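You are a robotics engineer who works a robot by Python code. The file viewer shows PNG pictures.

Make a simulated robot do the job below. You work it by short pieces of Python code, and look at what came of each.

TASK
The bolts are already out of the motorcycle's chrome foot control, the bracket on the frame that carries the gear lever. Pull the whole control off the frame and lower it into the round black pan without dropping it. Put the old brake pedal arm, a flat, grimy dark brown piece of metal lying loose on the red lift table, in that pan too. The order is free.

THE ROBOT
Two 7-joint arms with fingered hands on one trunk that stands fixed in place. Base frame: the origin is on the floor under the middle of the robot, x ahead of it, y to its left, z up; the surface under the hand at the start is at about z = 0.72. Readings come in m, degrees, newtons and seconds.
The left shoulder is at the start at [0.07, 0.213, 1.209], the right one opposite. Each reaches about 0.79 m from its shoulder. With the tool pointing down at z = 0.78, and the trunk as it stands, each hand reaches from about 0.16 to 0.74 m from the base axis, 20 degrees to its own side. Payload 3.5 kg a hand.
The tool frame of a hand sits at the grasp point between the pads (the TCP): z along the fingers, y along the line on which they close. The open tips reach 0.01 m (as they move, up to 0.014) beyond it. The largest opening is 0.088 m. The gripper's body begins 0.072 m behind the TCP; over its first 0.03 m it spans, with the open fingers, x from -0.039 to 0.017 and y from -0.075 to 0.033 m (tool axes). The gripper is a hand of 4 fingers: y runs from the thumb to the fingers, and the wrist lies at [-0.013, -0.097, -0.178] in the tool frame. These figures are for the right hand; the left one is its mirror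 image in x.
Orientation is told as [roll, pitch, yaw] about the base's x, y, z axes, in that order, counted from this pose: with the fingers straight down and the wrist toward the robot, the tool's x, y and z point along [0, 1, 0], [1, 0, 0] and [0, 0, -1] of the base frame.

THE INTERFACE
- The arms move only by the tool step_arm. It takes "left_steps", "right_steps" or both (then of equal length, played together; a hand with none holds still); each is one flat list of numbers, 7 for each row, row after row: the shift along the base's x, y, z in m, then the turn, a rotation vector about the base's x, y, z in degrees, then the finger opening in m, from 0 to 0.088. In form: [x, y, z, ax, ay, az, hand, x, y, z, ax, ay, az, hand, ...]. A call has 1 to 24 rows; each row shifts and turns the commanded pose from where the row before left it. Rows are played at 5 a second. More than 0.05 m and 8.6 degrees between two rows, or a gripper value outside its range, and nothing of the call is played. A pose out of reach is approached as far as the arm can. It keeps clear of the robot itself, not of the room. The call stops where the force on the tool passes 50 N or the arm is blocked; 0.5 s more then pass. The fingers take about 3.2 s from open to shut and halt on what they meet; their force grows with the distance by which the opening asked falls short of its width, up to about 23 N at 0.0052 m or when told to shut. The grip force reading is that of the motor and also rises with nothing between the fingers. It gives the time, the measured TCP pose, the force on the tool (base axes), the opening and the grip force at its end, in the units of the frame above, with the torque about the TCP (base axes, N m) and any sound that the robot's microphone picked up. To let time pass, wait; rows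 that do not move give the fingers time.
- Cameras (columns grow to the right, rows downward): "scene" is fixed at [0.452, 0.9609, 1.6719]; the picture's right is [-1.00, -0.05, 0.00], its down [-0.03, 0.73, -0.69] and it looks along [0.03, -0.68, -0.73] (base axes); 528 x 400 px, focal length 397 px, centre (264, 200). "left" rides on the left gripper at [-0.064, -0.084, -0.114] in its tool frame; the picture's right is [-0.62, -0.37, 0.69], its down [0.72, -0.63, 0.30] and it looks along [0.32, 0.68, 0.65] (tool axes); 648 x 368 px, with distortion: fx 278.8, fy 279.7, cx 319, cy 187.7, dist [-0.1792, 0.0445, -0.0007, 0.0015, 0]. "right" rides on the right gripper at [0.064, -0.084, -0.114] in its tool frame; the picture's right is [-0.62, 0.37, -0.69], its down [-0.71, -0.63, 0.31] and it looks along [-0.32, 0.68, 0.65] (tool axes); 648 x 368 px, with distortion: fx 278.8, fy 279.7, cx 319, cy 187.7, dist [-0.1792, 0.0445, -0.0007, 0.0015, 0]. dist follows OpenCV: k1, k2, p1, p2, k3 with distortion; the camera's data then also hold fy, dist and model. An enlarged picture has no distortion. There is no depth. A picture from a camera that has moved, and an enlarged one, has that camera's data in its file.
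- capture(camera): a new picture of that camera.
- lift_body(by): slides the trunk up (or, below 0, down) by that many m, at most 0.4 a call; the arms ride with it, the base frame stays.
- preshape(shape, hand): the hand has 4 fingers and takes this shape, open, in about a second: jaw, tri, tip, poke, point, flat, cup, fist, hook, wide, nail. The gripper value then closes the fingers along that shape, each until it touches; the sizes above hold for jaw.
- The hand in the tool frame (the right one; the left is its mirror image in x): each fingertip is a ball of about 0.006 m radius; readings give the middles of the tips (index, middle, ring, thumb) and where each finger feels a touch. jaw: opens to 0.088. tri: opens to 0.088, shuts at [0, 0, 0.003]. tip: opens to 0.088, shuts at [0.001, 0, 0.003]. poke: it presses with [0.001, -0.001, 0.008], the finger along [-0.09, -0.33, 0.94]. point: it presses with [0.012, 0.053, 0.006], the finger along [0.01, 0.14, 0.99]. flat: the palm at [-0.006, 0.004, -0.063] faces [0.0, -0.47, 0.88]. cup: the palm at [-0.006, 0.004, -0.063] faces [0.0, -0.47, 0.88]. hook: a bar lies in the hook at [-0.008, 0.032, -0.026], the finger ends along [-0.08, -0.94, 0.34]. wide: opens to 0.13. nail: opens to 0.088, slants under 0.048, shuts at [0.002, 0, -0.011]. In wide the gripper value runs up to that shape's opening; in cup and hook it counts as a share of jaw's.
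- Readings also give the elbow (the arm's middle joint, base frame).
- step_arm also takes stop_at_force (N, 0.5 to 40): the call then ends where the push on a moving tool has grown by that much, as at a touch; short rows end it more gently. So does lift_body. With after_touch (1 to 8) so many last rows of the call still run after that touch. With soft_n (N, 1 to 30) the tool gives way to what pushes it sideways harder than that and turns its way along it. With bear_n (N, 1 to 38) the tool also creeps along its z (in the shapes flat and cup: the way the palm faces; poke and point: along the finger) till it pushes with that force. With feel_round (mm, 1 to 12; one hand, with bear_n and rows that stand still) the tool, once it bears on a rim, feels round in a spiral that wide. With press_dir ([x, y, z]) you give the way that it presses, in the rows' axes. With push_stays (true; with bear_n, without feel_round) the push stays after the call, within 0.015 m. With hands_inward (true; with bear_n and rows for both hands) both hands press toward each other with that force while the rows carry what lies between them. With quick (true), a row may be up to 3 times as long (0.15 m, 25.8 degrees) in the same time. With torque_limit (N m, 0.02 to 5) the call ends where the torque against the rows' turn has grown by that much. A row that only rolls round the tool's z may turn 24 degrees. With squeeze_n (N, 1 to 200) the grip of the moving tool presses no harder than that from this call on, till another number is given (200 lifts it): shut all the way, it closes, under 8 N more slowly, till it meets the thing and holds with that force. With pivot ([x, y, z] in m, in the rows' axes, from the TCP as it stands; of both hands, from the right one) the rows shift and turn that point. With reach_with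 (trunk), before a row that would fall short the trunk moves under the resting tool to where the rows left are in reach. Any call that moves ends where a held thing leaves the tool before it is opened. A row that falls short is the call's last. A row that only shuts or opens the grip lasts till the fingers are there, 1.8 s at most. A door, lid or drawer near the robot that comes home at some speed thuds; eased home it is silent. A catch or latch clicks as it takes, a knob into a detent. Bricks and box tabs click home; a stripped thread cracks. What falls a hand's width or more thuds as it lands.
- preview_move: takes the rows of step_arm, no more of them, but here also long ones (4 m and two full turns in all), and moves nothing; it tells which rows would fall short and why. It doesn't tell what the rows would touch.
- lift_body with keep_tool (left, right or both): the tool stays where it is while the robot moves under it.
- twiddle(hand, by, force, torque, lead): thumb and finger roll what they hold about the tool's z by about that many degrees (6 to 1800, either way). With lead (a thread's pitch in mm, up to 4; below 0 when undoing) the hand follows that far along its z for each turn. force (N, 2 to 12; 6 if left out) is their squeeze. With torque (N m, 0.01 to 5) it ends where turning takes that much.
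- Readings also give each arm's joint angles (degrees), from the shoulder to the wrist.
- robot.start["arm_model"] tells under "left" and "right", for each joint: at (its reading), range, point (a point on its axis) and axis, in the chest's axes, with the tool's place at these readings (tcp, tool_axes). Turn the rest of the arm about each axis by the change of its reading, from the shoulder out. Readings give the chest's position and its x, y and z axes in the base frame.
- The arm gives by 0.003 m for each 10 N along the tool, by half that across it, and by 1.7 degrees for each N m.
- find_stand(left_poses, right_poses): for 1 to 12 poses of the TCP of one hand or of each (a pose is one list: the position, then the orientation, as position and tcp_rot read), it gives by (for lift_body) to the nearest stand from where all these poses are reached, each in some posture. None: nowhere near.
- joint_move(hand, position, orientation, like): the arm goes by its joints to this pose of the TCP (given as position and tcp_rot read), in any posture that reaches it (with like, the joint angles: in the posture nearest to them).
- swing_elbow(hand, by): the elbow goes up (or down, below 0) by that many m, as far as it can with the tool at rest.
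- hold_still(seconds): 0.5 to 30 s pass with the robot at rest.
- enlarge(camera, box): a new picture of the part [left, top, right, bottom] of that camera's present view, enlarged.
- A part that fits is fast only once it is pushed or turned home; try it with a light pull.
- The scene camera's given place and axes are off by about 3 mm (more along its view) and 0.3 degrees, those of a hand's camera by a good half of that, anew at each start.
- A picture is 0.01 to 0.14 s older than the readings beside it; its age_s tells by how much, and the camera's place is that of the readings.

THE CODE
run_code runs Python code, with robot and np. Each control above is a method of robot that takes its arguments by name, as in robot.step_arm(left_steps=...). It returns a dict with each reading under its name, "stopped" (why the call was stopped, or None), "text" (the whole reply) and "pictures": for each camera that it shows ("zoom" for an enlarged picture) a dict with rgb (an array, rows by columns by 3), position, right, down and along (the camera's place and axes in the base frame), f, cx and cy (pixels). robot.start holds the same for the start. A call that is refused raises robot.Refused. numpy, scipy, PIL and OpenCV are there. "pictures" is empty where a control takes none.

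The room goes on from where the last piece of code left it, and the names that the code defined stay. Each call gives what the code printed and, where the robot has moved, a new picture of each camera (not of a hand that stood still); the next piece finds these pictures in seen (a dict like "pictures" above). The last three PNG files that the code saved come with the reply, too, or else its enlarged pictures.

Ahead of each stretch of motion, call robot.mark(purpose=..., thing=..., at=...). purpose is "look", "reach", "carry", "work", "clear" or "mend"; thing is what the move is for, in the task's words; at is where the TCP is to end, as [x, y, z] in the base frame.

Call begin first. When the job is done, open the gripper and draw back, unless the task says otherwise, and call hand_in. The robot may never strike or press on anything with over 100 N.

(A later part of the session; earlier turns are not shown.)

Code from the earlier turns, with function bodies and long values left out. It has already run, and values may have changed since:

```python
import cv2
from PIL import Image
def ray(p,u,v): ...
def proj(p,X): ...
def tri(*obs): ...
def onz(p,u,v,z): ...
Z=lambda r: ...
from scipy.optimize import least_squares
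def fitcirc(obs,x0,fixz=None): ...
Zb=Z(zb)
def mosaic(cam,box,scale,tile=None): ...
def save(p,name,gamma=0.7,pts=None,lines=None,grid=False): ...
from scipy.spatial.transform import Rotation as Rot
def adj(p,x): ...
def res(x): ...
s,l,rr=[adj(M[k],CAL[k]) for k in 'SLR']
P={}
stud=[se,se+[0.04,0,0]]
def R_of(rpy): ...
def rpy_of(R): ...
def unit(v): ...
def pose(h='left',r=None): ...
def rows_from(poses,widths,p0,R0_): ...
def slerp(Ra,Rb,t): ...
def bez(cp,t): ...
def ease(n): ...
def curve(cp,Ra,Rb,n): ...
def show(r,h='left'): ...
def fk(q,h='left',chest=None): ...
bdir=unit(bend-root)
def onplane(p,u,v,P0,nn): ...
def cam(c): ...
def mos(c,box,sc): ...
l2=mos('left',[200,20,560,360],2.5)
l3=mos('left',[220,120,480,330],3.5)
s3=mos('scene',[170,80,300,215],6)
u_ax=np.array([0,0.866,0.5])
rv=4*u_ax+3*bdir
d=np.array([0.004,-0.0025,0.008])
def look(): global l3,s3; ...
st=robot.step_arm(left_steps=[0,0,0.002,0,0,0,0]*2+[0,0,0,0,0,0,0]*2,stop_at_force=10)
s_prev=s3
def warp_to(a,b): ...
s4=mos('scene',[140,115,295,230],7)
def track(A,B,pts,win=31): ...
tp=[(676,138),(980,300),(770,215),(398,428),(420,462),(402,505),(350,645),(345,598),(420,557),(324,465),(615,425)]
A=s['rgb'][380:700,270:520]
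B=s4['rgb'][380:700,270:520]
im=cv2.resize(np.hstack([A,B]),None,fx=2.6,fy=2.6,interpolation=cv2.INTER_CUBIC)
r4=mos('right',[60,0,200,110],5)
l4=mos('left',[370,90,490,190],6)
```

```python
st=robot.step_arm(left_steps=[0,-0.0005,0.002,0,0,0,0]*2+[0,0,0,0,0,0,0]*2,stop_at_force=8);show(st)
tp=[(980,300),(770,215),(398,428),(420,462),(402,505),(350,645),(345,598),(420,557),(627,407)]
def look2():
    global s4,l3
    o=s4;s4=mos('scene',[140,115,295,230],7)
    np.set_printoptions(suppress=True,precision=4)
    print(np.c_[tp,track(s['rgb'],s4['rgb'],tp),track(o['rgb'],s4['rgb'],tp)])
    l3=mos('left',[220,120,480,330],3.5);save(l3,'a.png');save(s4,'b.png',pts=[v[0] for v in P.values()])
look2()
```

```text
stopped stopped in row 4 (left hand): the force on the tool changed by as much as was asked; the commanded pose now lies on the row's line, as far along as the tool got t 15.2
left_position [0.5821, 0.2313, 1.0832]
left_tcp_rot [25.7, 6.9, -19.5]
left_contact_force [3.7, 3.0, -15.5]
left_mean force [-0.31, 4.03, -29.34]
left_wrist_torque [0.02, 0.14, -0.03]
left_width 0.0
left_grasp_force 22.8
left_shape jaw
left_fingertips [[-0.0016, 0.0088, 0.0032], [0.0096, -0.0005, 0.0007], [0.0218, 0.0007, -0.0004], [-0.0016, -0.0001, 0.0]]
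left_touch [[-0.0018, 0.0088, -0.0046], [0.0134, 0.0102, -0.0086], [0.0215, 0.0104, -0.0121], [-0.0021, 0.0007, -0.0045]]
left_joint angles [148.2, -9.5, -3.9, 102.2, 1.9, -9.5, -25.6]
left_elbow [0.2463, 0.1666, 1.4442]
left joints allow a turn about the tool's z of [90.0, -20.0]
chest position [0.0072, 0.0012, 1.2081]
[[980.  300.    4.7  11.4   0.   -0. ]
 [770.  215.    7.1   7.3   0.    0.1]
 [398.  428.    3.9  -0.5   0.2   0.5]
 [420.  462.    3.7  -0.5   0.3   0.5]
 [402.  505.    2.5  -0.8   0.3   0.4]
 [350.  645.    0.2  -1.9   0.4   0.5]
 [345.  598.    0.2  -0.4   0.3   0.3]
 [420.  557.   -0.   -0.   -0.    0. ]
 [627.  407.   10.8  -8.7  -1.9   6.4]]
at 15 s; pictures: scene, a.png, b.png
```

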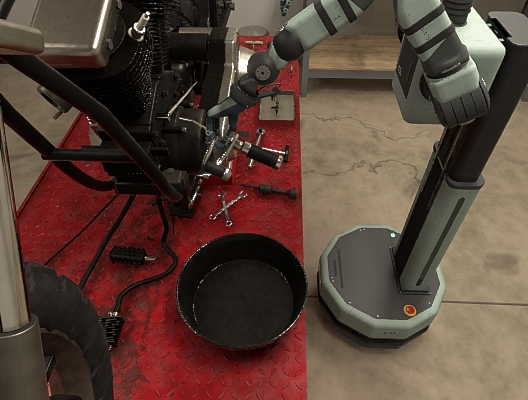

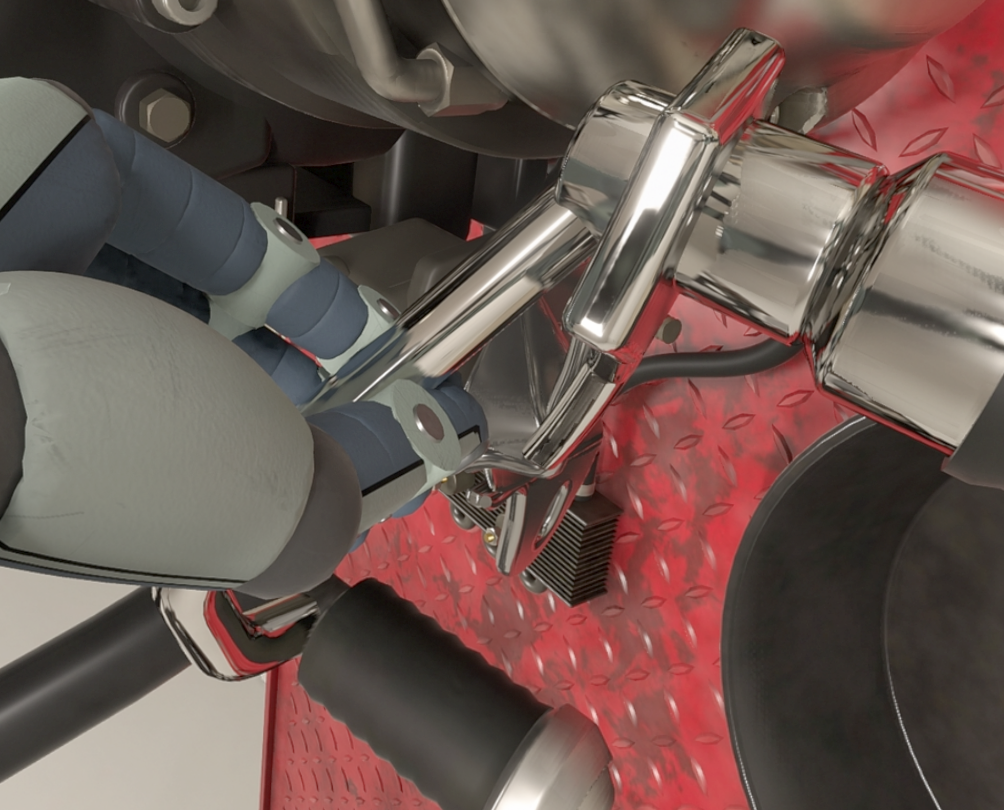

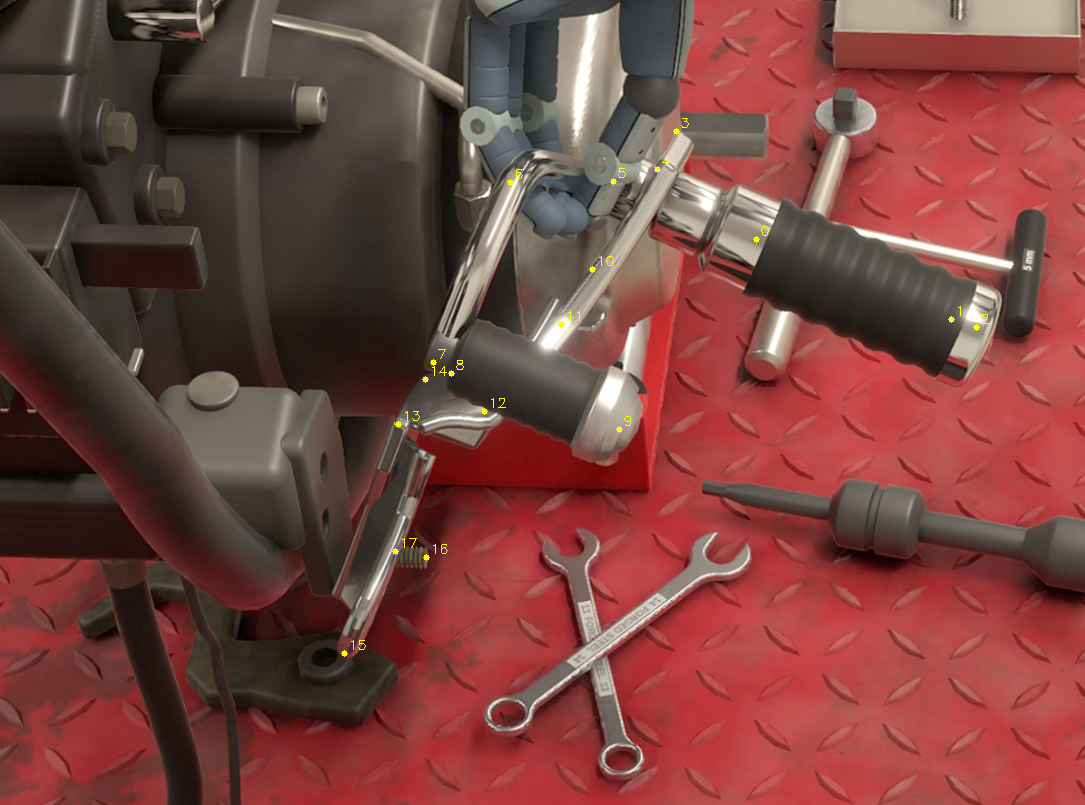

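```python
st=robot.step_arm(left_steps=[0.003,-0.0007,0.001,0,0,0,0]*3+[0,0,0,0,0,0,0]*2,stop_at_force=25);show(st)
look2()
```

```text
stopped None t 16.4
left_position [0.5847, 0.2318, 1.0828]
left_tcp_rot [25.6, 7.1, -19.6]
left_contact_force [-8.6, 6.5, -18.2]
left_mean force [-8.34, 5.35, -18.57]
left_wrist_torque [0.01, 0.03, -0.05]
left_width 0.0
left_grasp_force 23.1
left_shape jaw
left_fingertips [[-0.0017, 0.0056, 0.0025], [0.0097, -0.0021, 0.0007], [0.0218, 0.0002, -0.0005], [-0.0015, -0.0013, 0.0004]]
left_touch [[-0.0035, 0.0066, -0.0039], [0.01, 0.0047, -0.0074], [0.0212, 0.0095, -0.0116], [-0.0034, -0.0004, -0.0045]]
left_joint angles [147.2, -9.6, -3.9, 100.5, 2.1, -10.6, -25.4]
left_elbow [0.2524, 0.1659, 1.4377]
left joints allow a turn about the tool's z of [90.0, -20.0]
chest position [0.004, 0.0026, 1.2084]
[[980.  300.    4.6  11.1  -0.2  -0.4]
 [770.  215.    6.7   6.8  -0.4  -0.4]
 [398.  428.    3.6  -0.8  -0.3  -0.4]
 [420.  462.    3.2  -0.8  -0.5  -0.3]
 [402.  505.    2.1  -1.1  -0.4  -0.2]
 [350.  645.   -0.2  -2.1  -0.4  -0.1]
 [345.  598.   -0.2  -0.6  -0.3  -0.3]
 [420.  557.   -0.   -0.   -0.    0. ]
 [627.  407.    9.1  -4.7  -1.7   0.9]]
at 16 s; pictures: scene, a.png, b.png
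```

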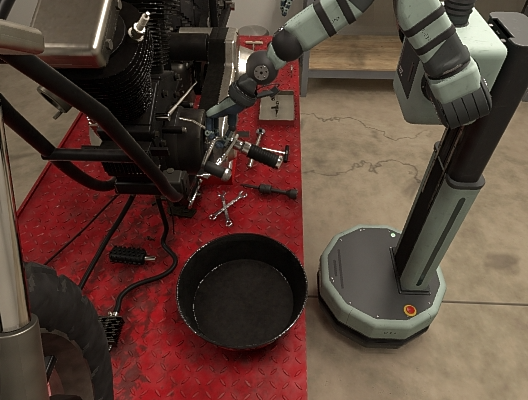

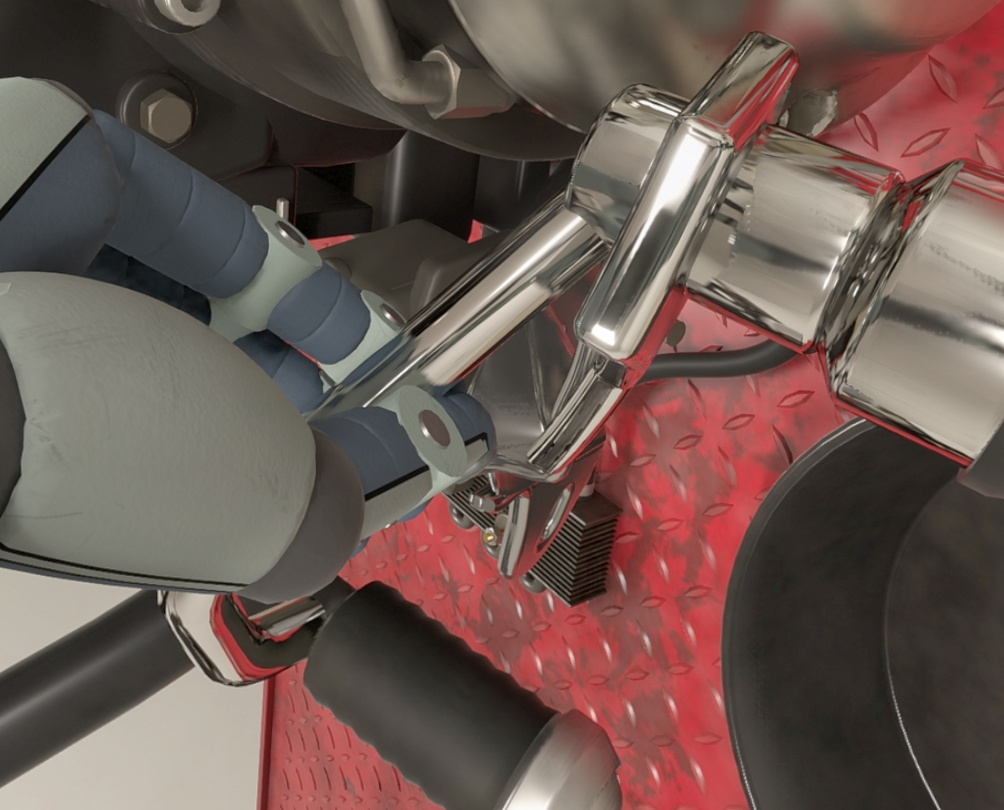

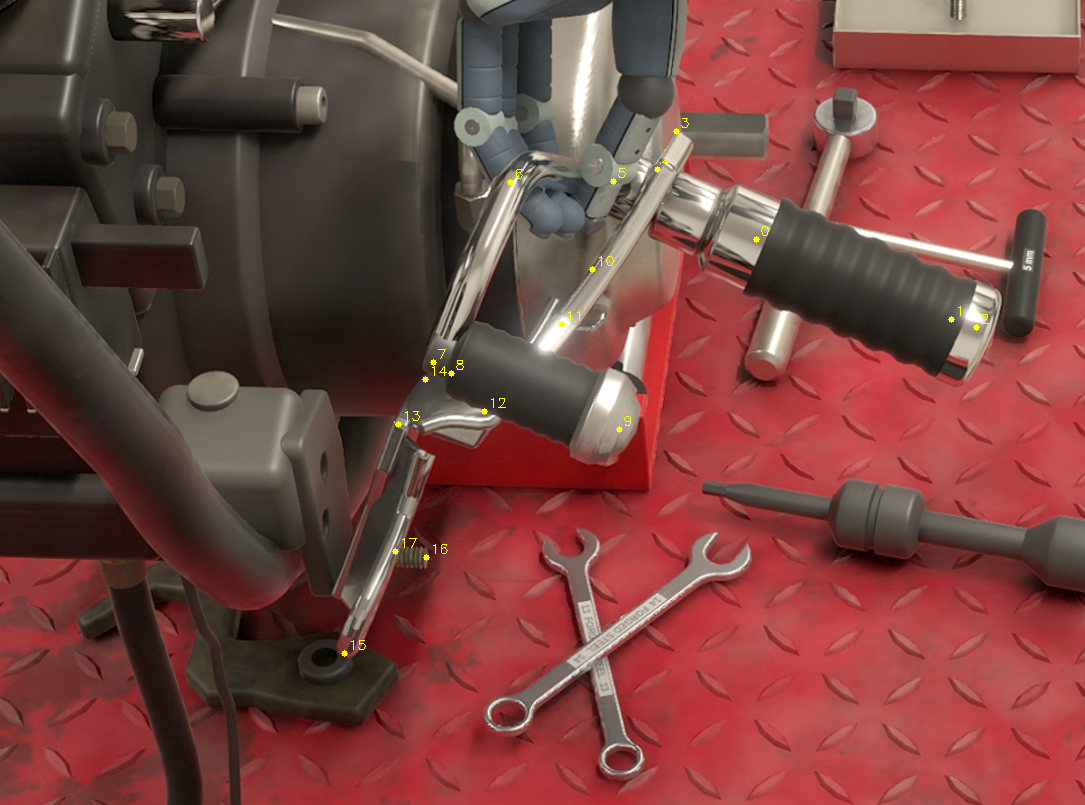

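```python
def at_depth(p,u,v,X): o,d=ray(p,u,v);return o+d*((np.array(X)-o)@d)
X=np.array([at_depth(s,*tp[0],P['cap'][0]),at_depth(s,*tp[1],P['rub_in'][0]),at_depth(s,*tp[2],P['blk_top'][0]),at_depth(s,*tp[3],[0.635,0.30,1.02]),at_depth(s,*tp[4],[0.64,0.31,1.01]),at_depth(s,*tp[5],P['tip'][0]),at_depth(s,*tp[6],[0.672,0.29,0.955])])
D=track(s['rgb'],s4['rgb'],tp)[:7];H=np.array([0.668,0.265,0.9486])
def rs(x): return np.r_[(proj(s,H+Rot.from_rotvec(x[:3]).apply(X-H)+x[3:])-proj(s,X)-D).ravel()/0.4,x[3:]/0.001]
r=least_squares(rs,np.zeros(6));print(np.degrees(r.x[:3]),r.x[3:],r.fun.round(1))
save(Zb,'a.png',gamma=0.5)
im=cv2.resize(Zb['rgb'][120:300,150:380],None,fx=4,fy=4,interpolation=cv2.INTER_CUBIC);Image.fromarray((255*(im/255.)**0.45).astype(np.uint8)).save('a.png')
l5=mos('left',[335,185,425,275],7);save(l5,'b.png',gamma=0.55)
im=cv2.resize(l2['rgb'][420:820,440:780],None,fx=2.5,fy=2.5,interpolation=cv2.INTER_CUBIC);Image.fromarray((255*(im/255.)**0.6).astype(np.uint8)).save('c.png')
```

```text
[ 0.7133 -0.821  -0.54  ] [-0.0001  0.0001  0.    ] [ 0.1 -0.8 -0.1  1.   0.1 -0.1 -0.1  0.   0.5 -0.1 -0.5  0.2 -0.1 -0.3
 -0.1  0.1  0. ]
at 16 s; pictures: a.png, b.png, c.png
```

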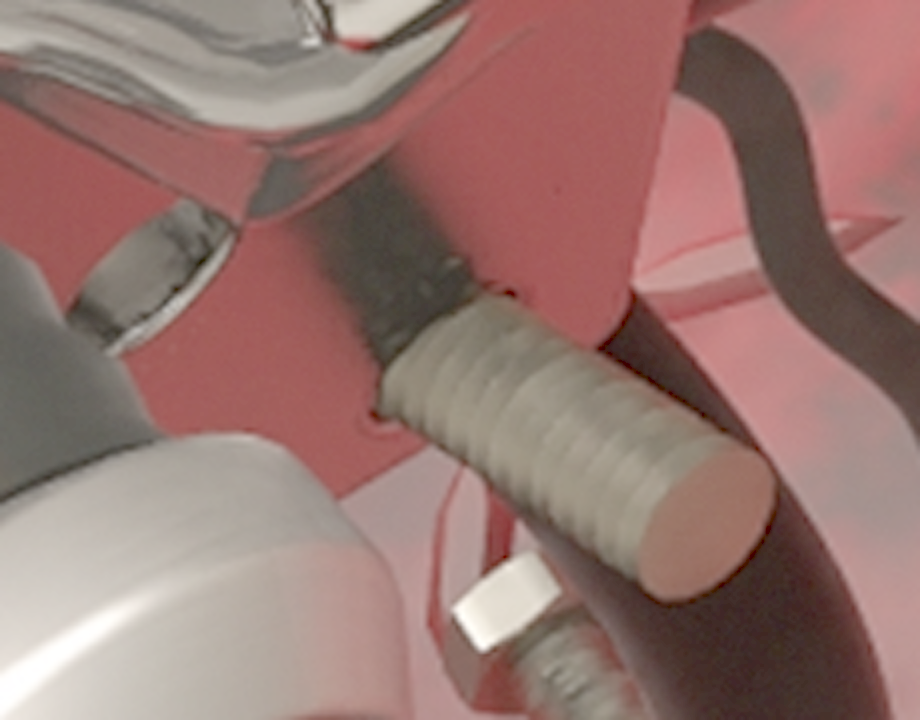

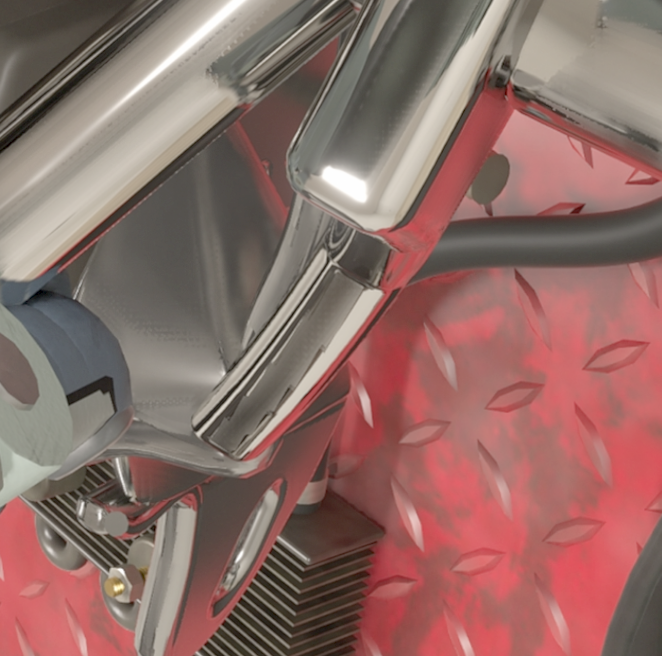

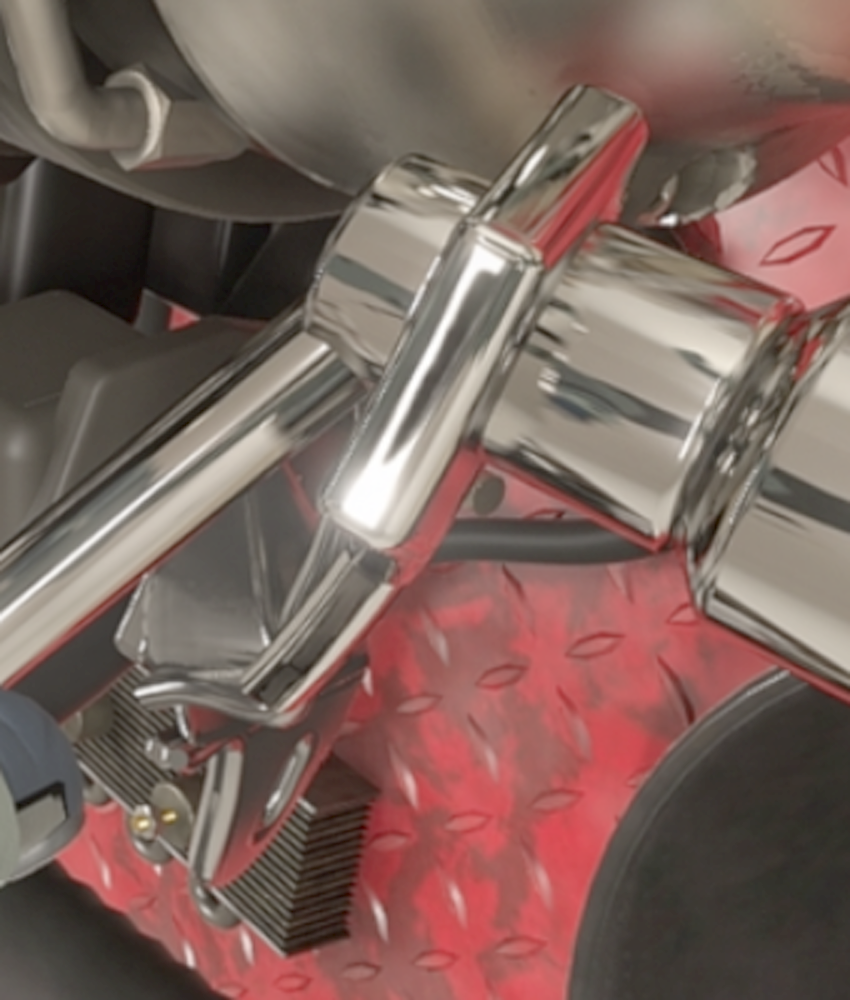

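```python
d=np.array([-0.006,0.012,0.006]);rv=np.array([-5.,0,0])
st=robot.step_arm(left_steps=[float(a) for a in list(d/4)+list(rv/4)+[0]]*4+[0,0,0,0,0,0,0]*2,stop_at_force=25);show(st)
look2()
```

```text
stopped None t 17.8
left_position [0.5843, 0.2366, 1.088]
left_tcp_rot [21.0, 5.5, -20.4]
left_contact_force [3.0, -5.0, -22.8]
left_mean force [3.03, -4.02, -22.59]
left_wrist_torque [0.19, 0.16, -0.06]
left_width 0.0
left_grasp_force 23.2
left_shape jaw
left_fingertips [[-0.0028, 0.0076, 0.003], [0.0102, -0.0008, 0.0015], [0.0218, 0.0002, -0.0005], [-0.0038, -0.0001, -0.0002]]
left_touch [[-0.0026, 0.0093, -0.0038], [0.0126, 0.0091, -0.0101], [0.0211, 0.0099, -0.0136], [-0.0034, 0.0012, -0.0049]]
left_joint angles [149.0, -4.8, -4.9, 101.7, -1.5, -10.6, -27.1]
left_elbow [0.2488, 0.1903, 1.4465]
left joints allow a turn about the tool's z of [90.0, -30.0]
chest position [0.0081, 0.0003, 1.2085]
[[980.  300.    4.6  11.2   0.1   0.2]
 [770.  215.    6.9   7.1   0.1   0.5]
 [398.  428.    3.8  -0.4   0.2   0.5]
 [420.  462.    3.5  -0.4   0.3   0.5]
 [402.  505.    2.4  -0.7   0.3   0.3]
 [350.  645.    0.2  -1.8   0.4   0.3]
 [345.  598.    0.2  -0.3   0.4   0.3]
 [420.  557.   -0.   -0.   -0.   -0. ]
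 [627.  407.   11.  -10.6   1.5  -0.8]]
at 18 s; pictures: scene, left, a.png, b.png
```

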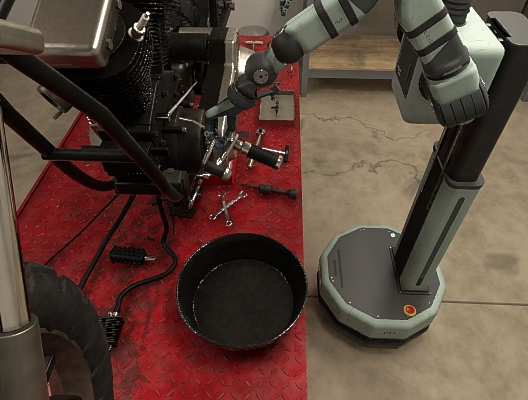

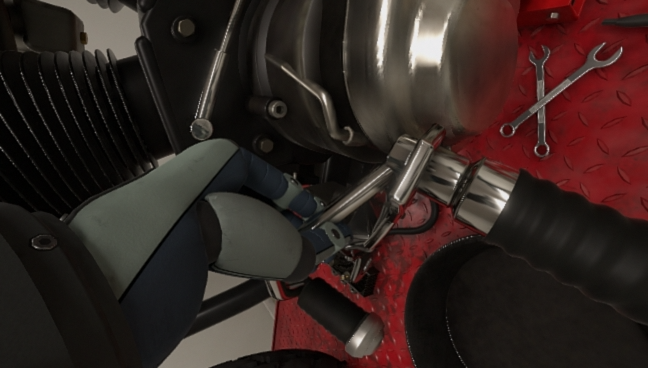

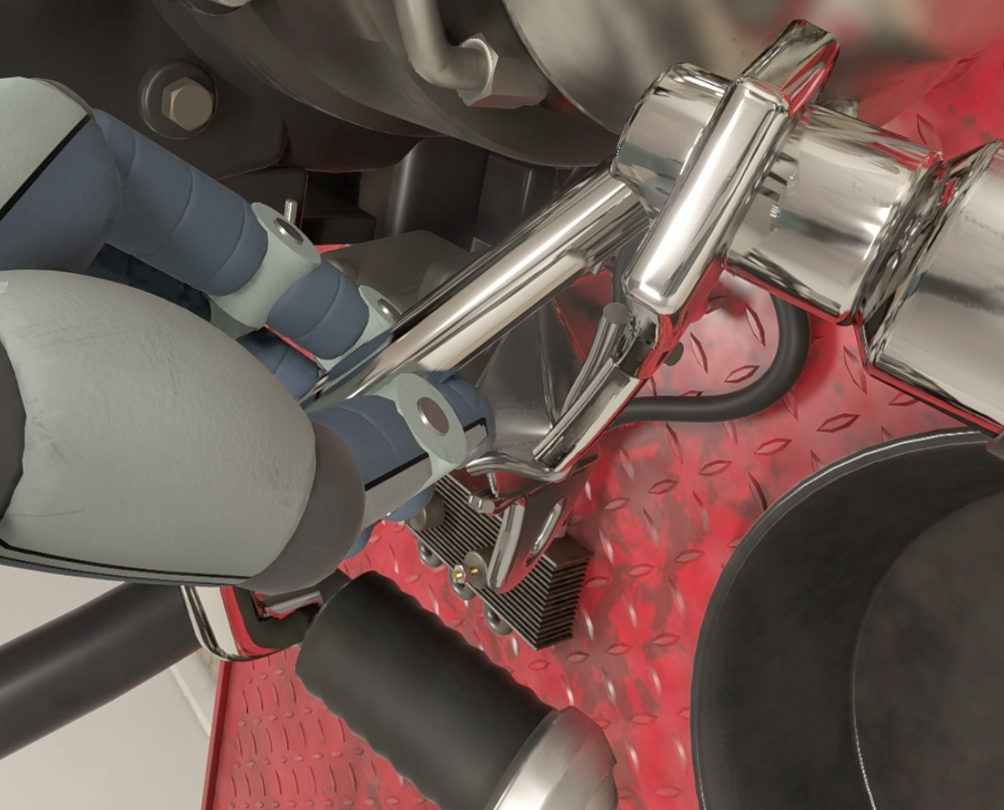

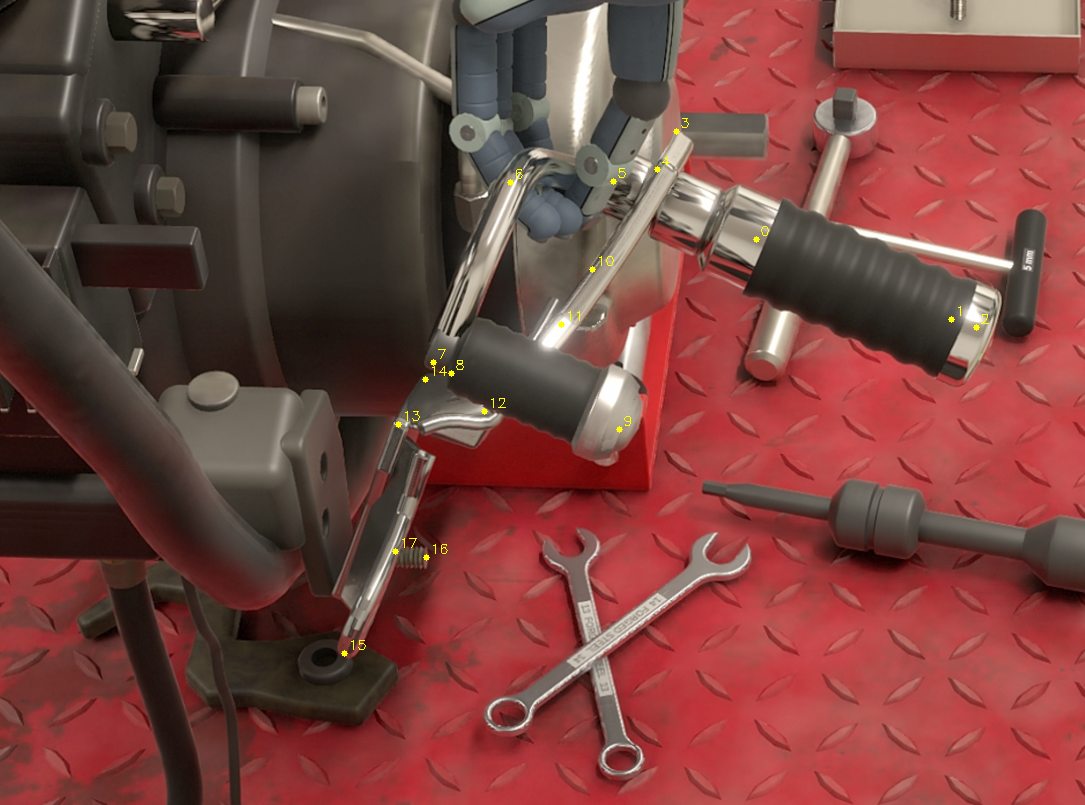

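```python
d=np.array([0.016,0.001,0.0])
st=robot.step_arm(left_steps=[float(a) for a in list(d/4)+[0,0,0,0]]*4+[0,0,0,0,0,0,0]*2,stop_at_force=26);show(st)
look2()
```

```text
stopped None t 19.2
left_position [0.5982, 0.2401, 1.0926]
left_tcp_rot [21.0, 5.4, -20.2]
left_contact_force [-4.6, -0.9, -14.1]
left_mean force [-4.25, 0.39, -14.07]
left_wrist_torque [0.01, 0.1, -0.05]
left_width 0.0
left_grasp_force 23.2
left_shape jaw
left_fingertips [[-0.0024, 0.0075, 0.0028], [0.0102, -0.0008, 0.0015], [0.0218, 0.0002, -0.0005], [-0.0029, -0.0001, 0.0005]]
left_touch [[-0.0031, 0.0069, -0.0029], [0.0118, 0.0085, -0.0097], [0.0229, 0.01, -0.0132], [-0.003, 0.0014, -0.0053]]
left_joint angles [146.6, -4.3, -5.2, 96.7, -1.5, -13.2, -27.3]
left_elbow [0.2554, 0.1951, 1.4393]
left joints allow a turn about the tool's z of [80.0, -40.0]
chest position [0.0038, 0.0007, 1.2094]
[[980.  300.  -23.2   4.  -29.1 -18.8]
 [770.  215.  -38.  -17.2 -31.9 -31.5]
 [398.  428.  -14.1  -0.5 -18.    0.3]
 [420.  462.  -13.9  -0.6 -17.4  -0.2]
 [402.  505.   -9.6   0.3 -11.8   0.9]
 [350.  645.   -3.5   2.9  -3.4   4.5]
 [345.  598.   -3.6  -3.5  -3.8  -3.4]
 [420.  557.   -4.6  -0.4  -9.4  -0.4]
 [627.  407.  -17.8  -5.2 -30.3  -5.8]]
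at 19 s; pictures: scene, left, a.png, b.png
```

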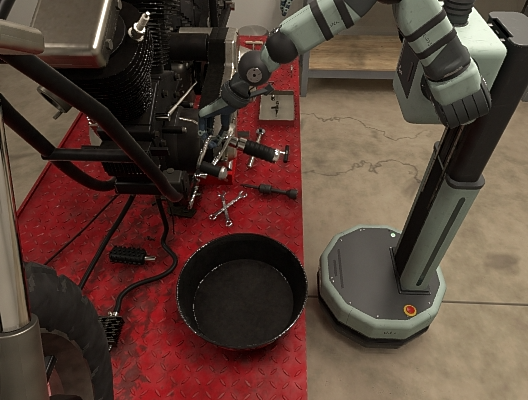

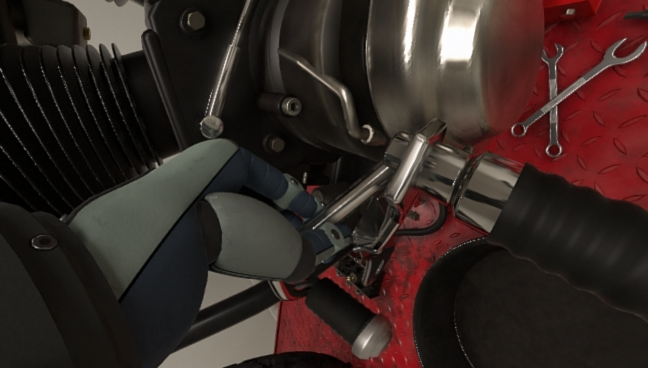

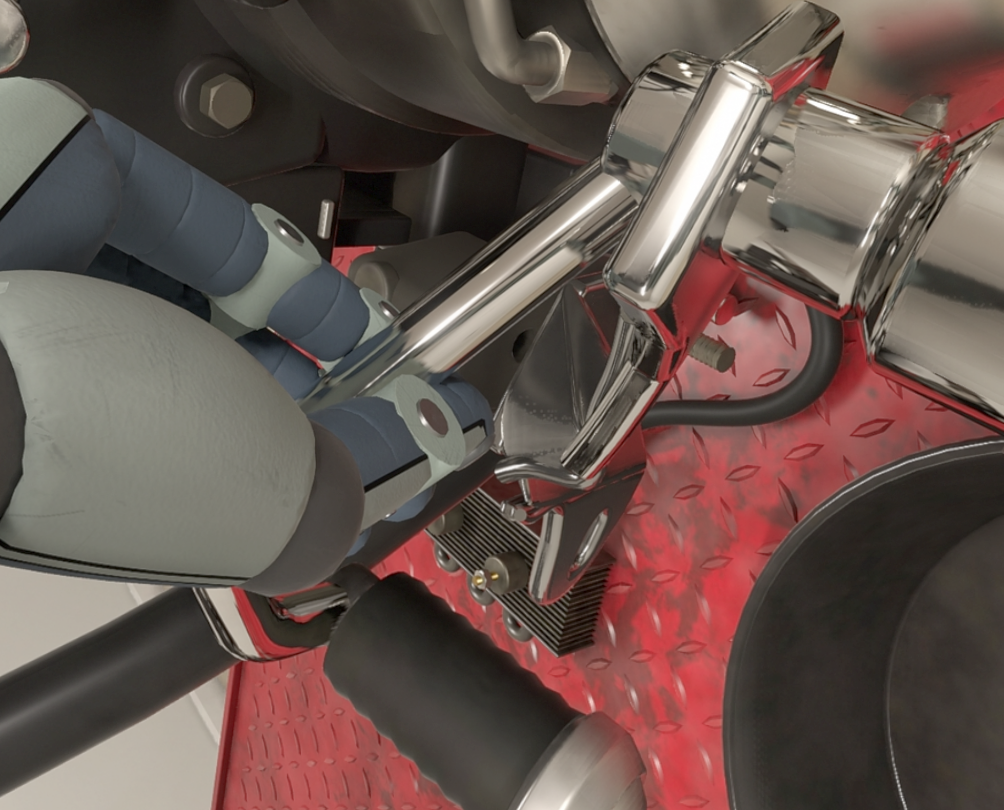

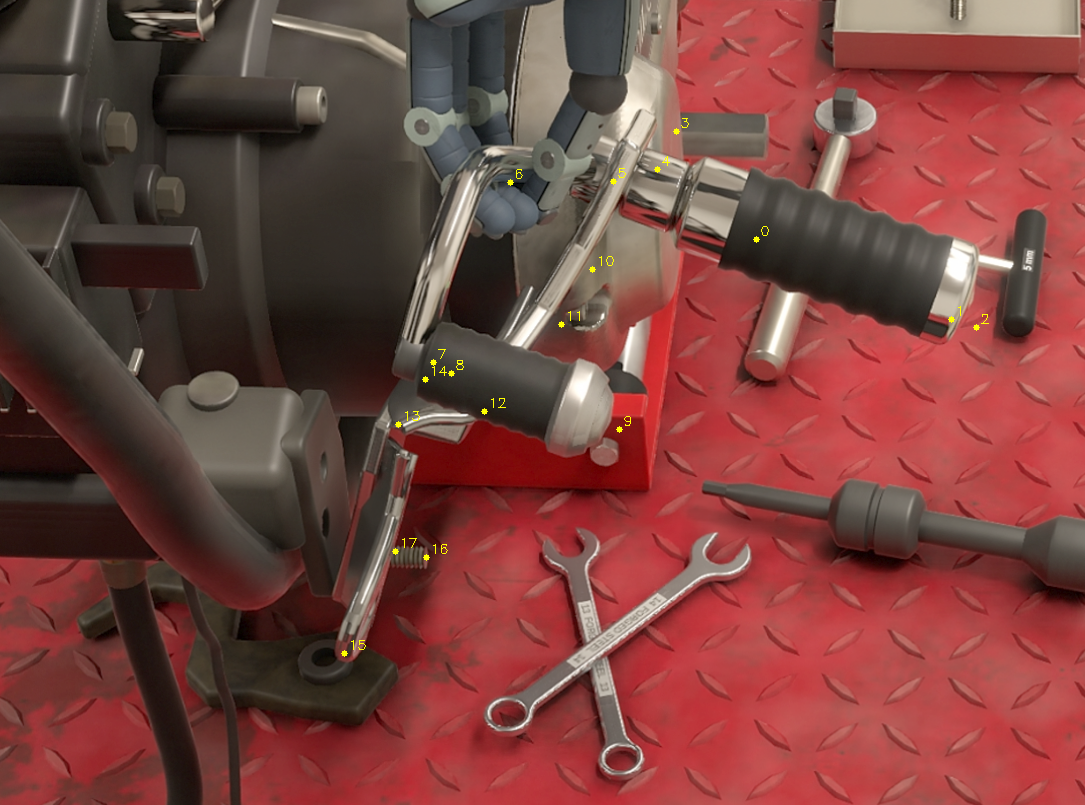

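```python
PP={k:np.array(v[0]) for k,v in P.items()}
def fitpose(obs,x0=None,tsig=None):
    def rs(x):
        r=np.concatenate([(proj(c,H+Rot.from_rotvec(x[:3]).apply(PP[k]-H)+x[3:])[0]-uv)*np.linalg.norm(H+x[3:]+[-0.08,-0.04,0.1]-c['position'])/c['f']/0.001 for c,k,uv in obs])
        return r if tsig is None else np.r_[r,x[3:]/tsig]
    r=least_squares(rs,np.zeros(6) if x0 is None else x0);print('rot',np.degrees(r.x[:3]),'t',r.x[3:],'res',r.fun.round(1));return r.x
def T(x,p): return H+Rot.from_rotvec(x[:3]).apply(np.array(p)-H)+x[3:]
off=lambda k,uv0,uv: np.array(uv)+proj(s,PP[k])[0]-uv0
x1=fitpose([(s4,'rub_in',off('rub_in',(760,242),(735,218))),(s4,'rub_out',off('rub_out',(952,320),(935,286))),(s4,'piv_back',(647,112)),(s4,'blk_top',off('blk_top',(398,422),(384,422))),(s4,'tip',off('tip',(346,655),(343,658))),(l3,'piv_back',(722,58)),(l3,'piv_front',(633,275))],tsig=np.array([.003,.001,.001]))
ri,ro=T(x1,PP['rub_in']),T(x1,PP['rub_out']);pa=unit(ri-ro);print(ri,ro,pa)
Q=ro+0.025*pa
side=unit(np.cross([0,0,1],pa));up=np.cross(pa,side)
pr,Rr=pose('right')
def rpose(el,skew):
    z=side*np.cos(np.radians(el))-up*np.sin(np.radians(el));x=-pa;y=np.cross(z,x)
    return np.stack([x,y,z],1)@Rot.from_euler('y',-skew,degrees=True).as_matrix()
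pl,Rl=pose();print('left cam',pl+Rl@[-0.064,-0.084,-0.114],'wrist',pl+Rl@[0.013,-0.097,-0.178])
for el,sk in ((35,0),(35,15),(25,15)):
    RR=rpose(el,sk);Gr=Q+0.003*RR[:,2];prer=Gr-0.06*RR[:,2]
    print(el,sk,rpy_of(RR).round(1),'z',RR[:,2],'wrist',Gr+RR@[-0.013,-0.097,-0.178],'cam',Gr+RR@[0.064,-0.084,-0.114],'knuckle',Gr+RR@[-0.03,0.04,-0.06],np.degrees(Rot.from_matrix(RR@Rr.T).magnitude()))
    rows=rows_from(curve([pr,prer+[-0.05,-0.12,0.03],prer],Rr,RR,20),[0.07]*20,pr,Rr)
    try: print(robot.preview_move(right_steps=rows+rows_from([(Gr,RR),(Gr+[-0.06,0,0],RR)],[.07,.07],prer,RR))['text'])
    except Exception as e: print(e)
```

```text
rot [-1.7022  3.4781  1.1725] t [ 0.0006 -0.0002  0.0003] res [ 0.2 -0.1 -0.2 -0.7 -0.9 -0.4 -0.8  0.1  0.2  0.3  1.4  0.1 -0.4  0.4
  0.2 -0.2  0.3]
[0.5339 0.1976 1.0563] [0.4624 0.206  1.0341] [ 0.9491 -0.1107  0.2947]
left cam [0.4924 0.1718 1.1836] wrist [0.5048 0.2194 1.2718]
35 0 [-28.3 -51.5 106.2] z [ 0.2628  0.7941 -0.5481] wrist [0.4693 0.0048 1.0653] cam [0.4108 0.072  1.0177] knuckle [0.4927 0.1785 1.1129] 105.0425672962253
every row is in reach
right fingertips at the last pose, as now bent (base frame): [[0.415, 0.236, 1.075], [0.428, 0.235, 1.08], [0.44, 0.232, 1.085], [0.436, 0.175, 1.0]]
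35 15 [-43.3 -51.5 106.2] z [ 0.4995  0.7383 -0.4531] wrist [0.4266 0.012  1.0504] cam [0.391  0.0911 0.9987] knuckle [0.4762 0.1757 1.1114] 101.91105721566463
right hand would fall short: row 9 (row 9: joint 4 at its end (1 is at the shoulder); short by 0.024 m and 7.0 degrees; another posture of the arm reaches the last pose; with reach_with the robot looks for a place from which the rows are in reach)
right fingertips at the last pose, as now bent (base frame): [[0.416, 0.236, 1.075], [0.429, 0.233, 1.081], [0.439, 0.227, 1.088], [0.437, 0.175, 1.0]]
25 15 [-51.1 -60.  115.6] z [ 0.4666  0.8269 -0.3138] wrist [0.4367 0.0104 1.0174] cam [0.3977 0.0951 0.9786] knuckle [0.4767 0.164  1.1057] 106.6120717287673
right hand would fall short: row 7, 8, 9, 10, 11, 12, 13, 14 (row 7: joint 4 at its end (1 is at the shoulder); short by 0.02 m and 5.0 degrees; another posture of the arm reaches the last pose; with reach_with the robot looks for a place from which the rows are in reach)
right fingertips at the last pose, as now bent (base frame): [[0.414, 0.23, 1.08], [0.426, 0.226, 1.086], [0.437, 0.219, 1.092], [0.439, 0.183, 0.996]]
at 19 s; pictures: scene
```

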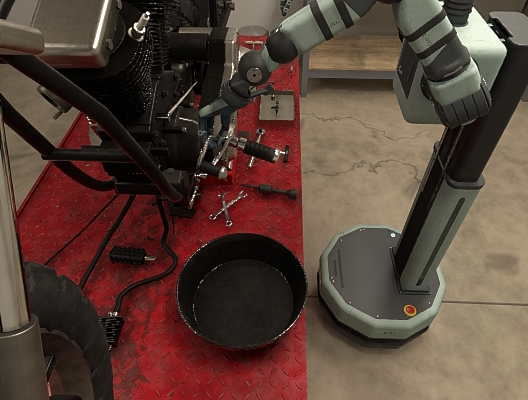

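```python
RR=rpose(30,5);Gr=Q+0.002*RR[:,2];prer=Gr-0.045*RR[:,2]
def spheres(p,R,w,h):
    m=1 if h=='right' else -1;hw=w/2+0.006
    S=[([0.005,hw,0.003],.007),([-0.009,hw,0.003],.007),([-0.023,hw,0],.007),([0,-hw,0.002],.007),
       ([0.008,0.022+hw*.62,-0.028],.01),([-0.028,0.022+hw*.62,-0.03],.01),([0.008,0.025,-0.06],.013),([-0.027,0.025,-0.062],.013),
       ([0.003,-0.016-hw*.5,-0.03],.01),([0.003,-0.03,-0.06],.016),([-0.011,-0.005,-0.088],.026),([-0.012,-0.05,-0.118],.04),([-0.013,-0.097,-0.178],.04),([0.068,-0.093,-0.122],.022)]
    return [(p+R@(np.array(c)*[m,1,1]),r) for c,r in S]
def segd(c,a,b): t=np.clip((c-a)@(b-a)/((b-a)@(b-a)),0,1);return np.linalg.norm(c-a-t*(b-a))
n=18
path=curve([pr,[0.45,0.02,1.13],prer],Rr,RR,n);ws=np.linspace(0.088,0.072,n)
SL=spheres(pl,Rl,0,'left')
for (p,R),w in list(zip(path,ws))[::2]+[(path[-1],0.072),((Gr,RR),0.072)]:
    SR=spheres(p,R,w,'right')
    print(p,'left %.3f'%min(np.linalg.norm(a-b)-ra-rb for a,ra in SR for b,rb in SL),'peg %.3f'%min(segd(a,ro-0.012*pa,ri)-ra-0.021 for a,ra in SR),'xmax %.3f'%max(a[0]+ra for a,ra in SR))
rows=rows_from(path,ws,pr,Rr)
print(robot.preview_move(right_steps=rows)['text'],np.linalg.norm(np.array(rows).reshape(-1,7)[:,3:6],axis=1).max())
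```

```text
[ 0.4006 -0.144   1.2319] left 0.281 peg 0.358 xmax 0.464
[ 0.4087 -0.1162  1.2149] left 0.246 peg 0.323 xmax 0.471
[ 0.4194 -0.078   1.192 ] left 0.200 peg 0.275 xmax 0.479
[ 0.4311 -0.0334  1.166 ] left 0.148 peg 0.222 xmax 0.488
[0.4425 0.0137 1.1395] left 0.099 peg 0.170 xmax 0.494
[0.4527 0.0597 1.1147] left 0.062 peg 0.122 xmax 0.497
[0.4609 0.1014 1.0931] left 0.042 peg 0.082 xmax 0.496
[0.467  0.1358 1.076 ] left 0.031 peg 0.053 xmax 0.495
[0.4709 0.1601 1.0643] left 0.033 peg 0.035 xmax 0.493
[0.4721 0.1675 1.0608] left 0.035 peg 0.030 xmax 0.494
[0.4868 0.2049 1.0406] left 0.058 peg 0.014 xmax 0.509
every row is in reach
right fingertips at the last pose, as now bent (base frame): [[0.459, 0.195, 1.098], [0.472, 0.193, 1.103], [0.484, 0.188, 1.109], [0.483, 0.141, 1.018]] 7.812374237197574
at 19 s; pictures: scene
```

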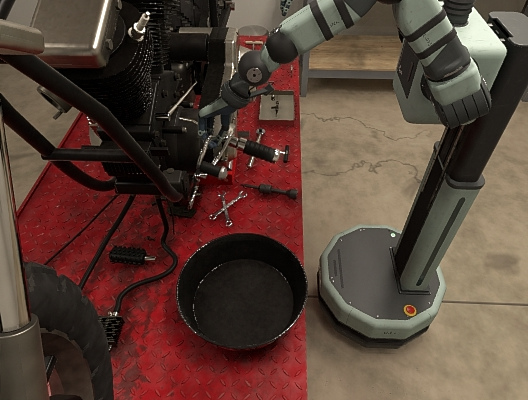

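```python
robot.mark(purpose='reach',thing='foot peg of the chrome foot control',at=[float(a) for a in Gr])
st=robot.step_arm(right_steps=rows);show(st,'right');print(st['left_position'],st['left_contact_force'])
r5=mos('right',[120,60,480,360],2.8);save(r5,'a.png',pts=[ri,ro,Q],lines=[stud],grid=True)
s5=mos('scene',[170,50,340,215],5.5);save(s5,'b.png',pts=[ri,ro,Q])
```

```text
stopped None t 24.0
right_position [0.4735, 0.1677, 1.0591]
right_tcp_rot [-36.0, -55.8, 109.9]
right_contact_force [0.2, -0.4, 0.7]
right_wrist_torque [-0.02, 0.0, 0.03]
right_width 0.0701
right_grasp_force 0.1
right_shape jaw
right_fingertips [[0.0051, 0.0417, 0.003], [-0.0089, 0.0424, 0.0028], [-0.0227, 0.0427, 0.0001], [-0.0004, -0.0428, 0.0017]]
right_joint angles [81.9, 20.8, 67.1, 95.3, -31.6, -8.9, -118.6]
right_elbow [0.3502, -0.29, 1.158]
right joints allow a turn about the tool's z of [160.0, -120.0]
chest position [0.0051, 0.0021, 1.2078]
[0.5984, 0.2435, 1.0926] [-3.1, 3.2, -14.1]
at 24 s; pictures: scene, right, left, a.png, b.png
```

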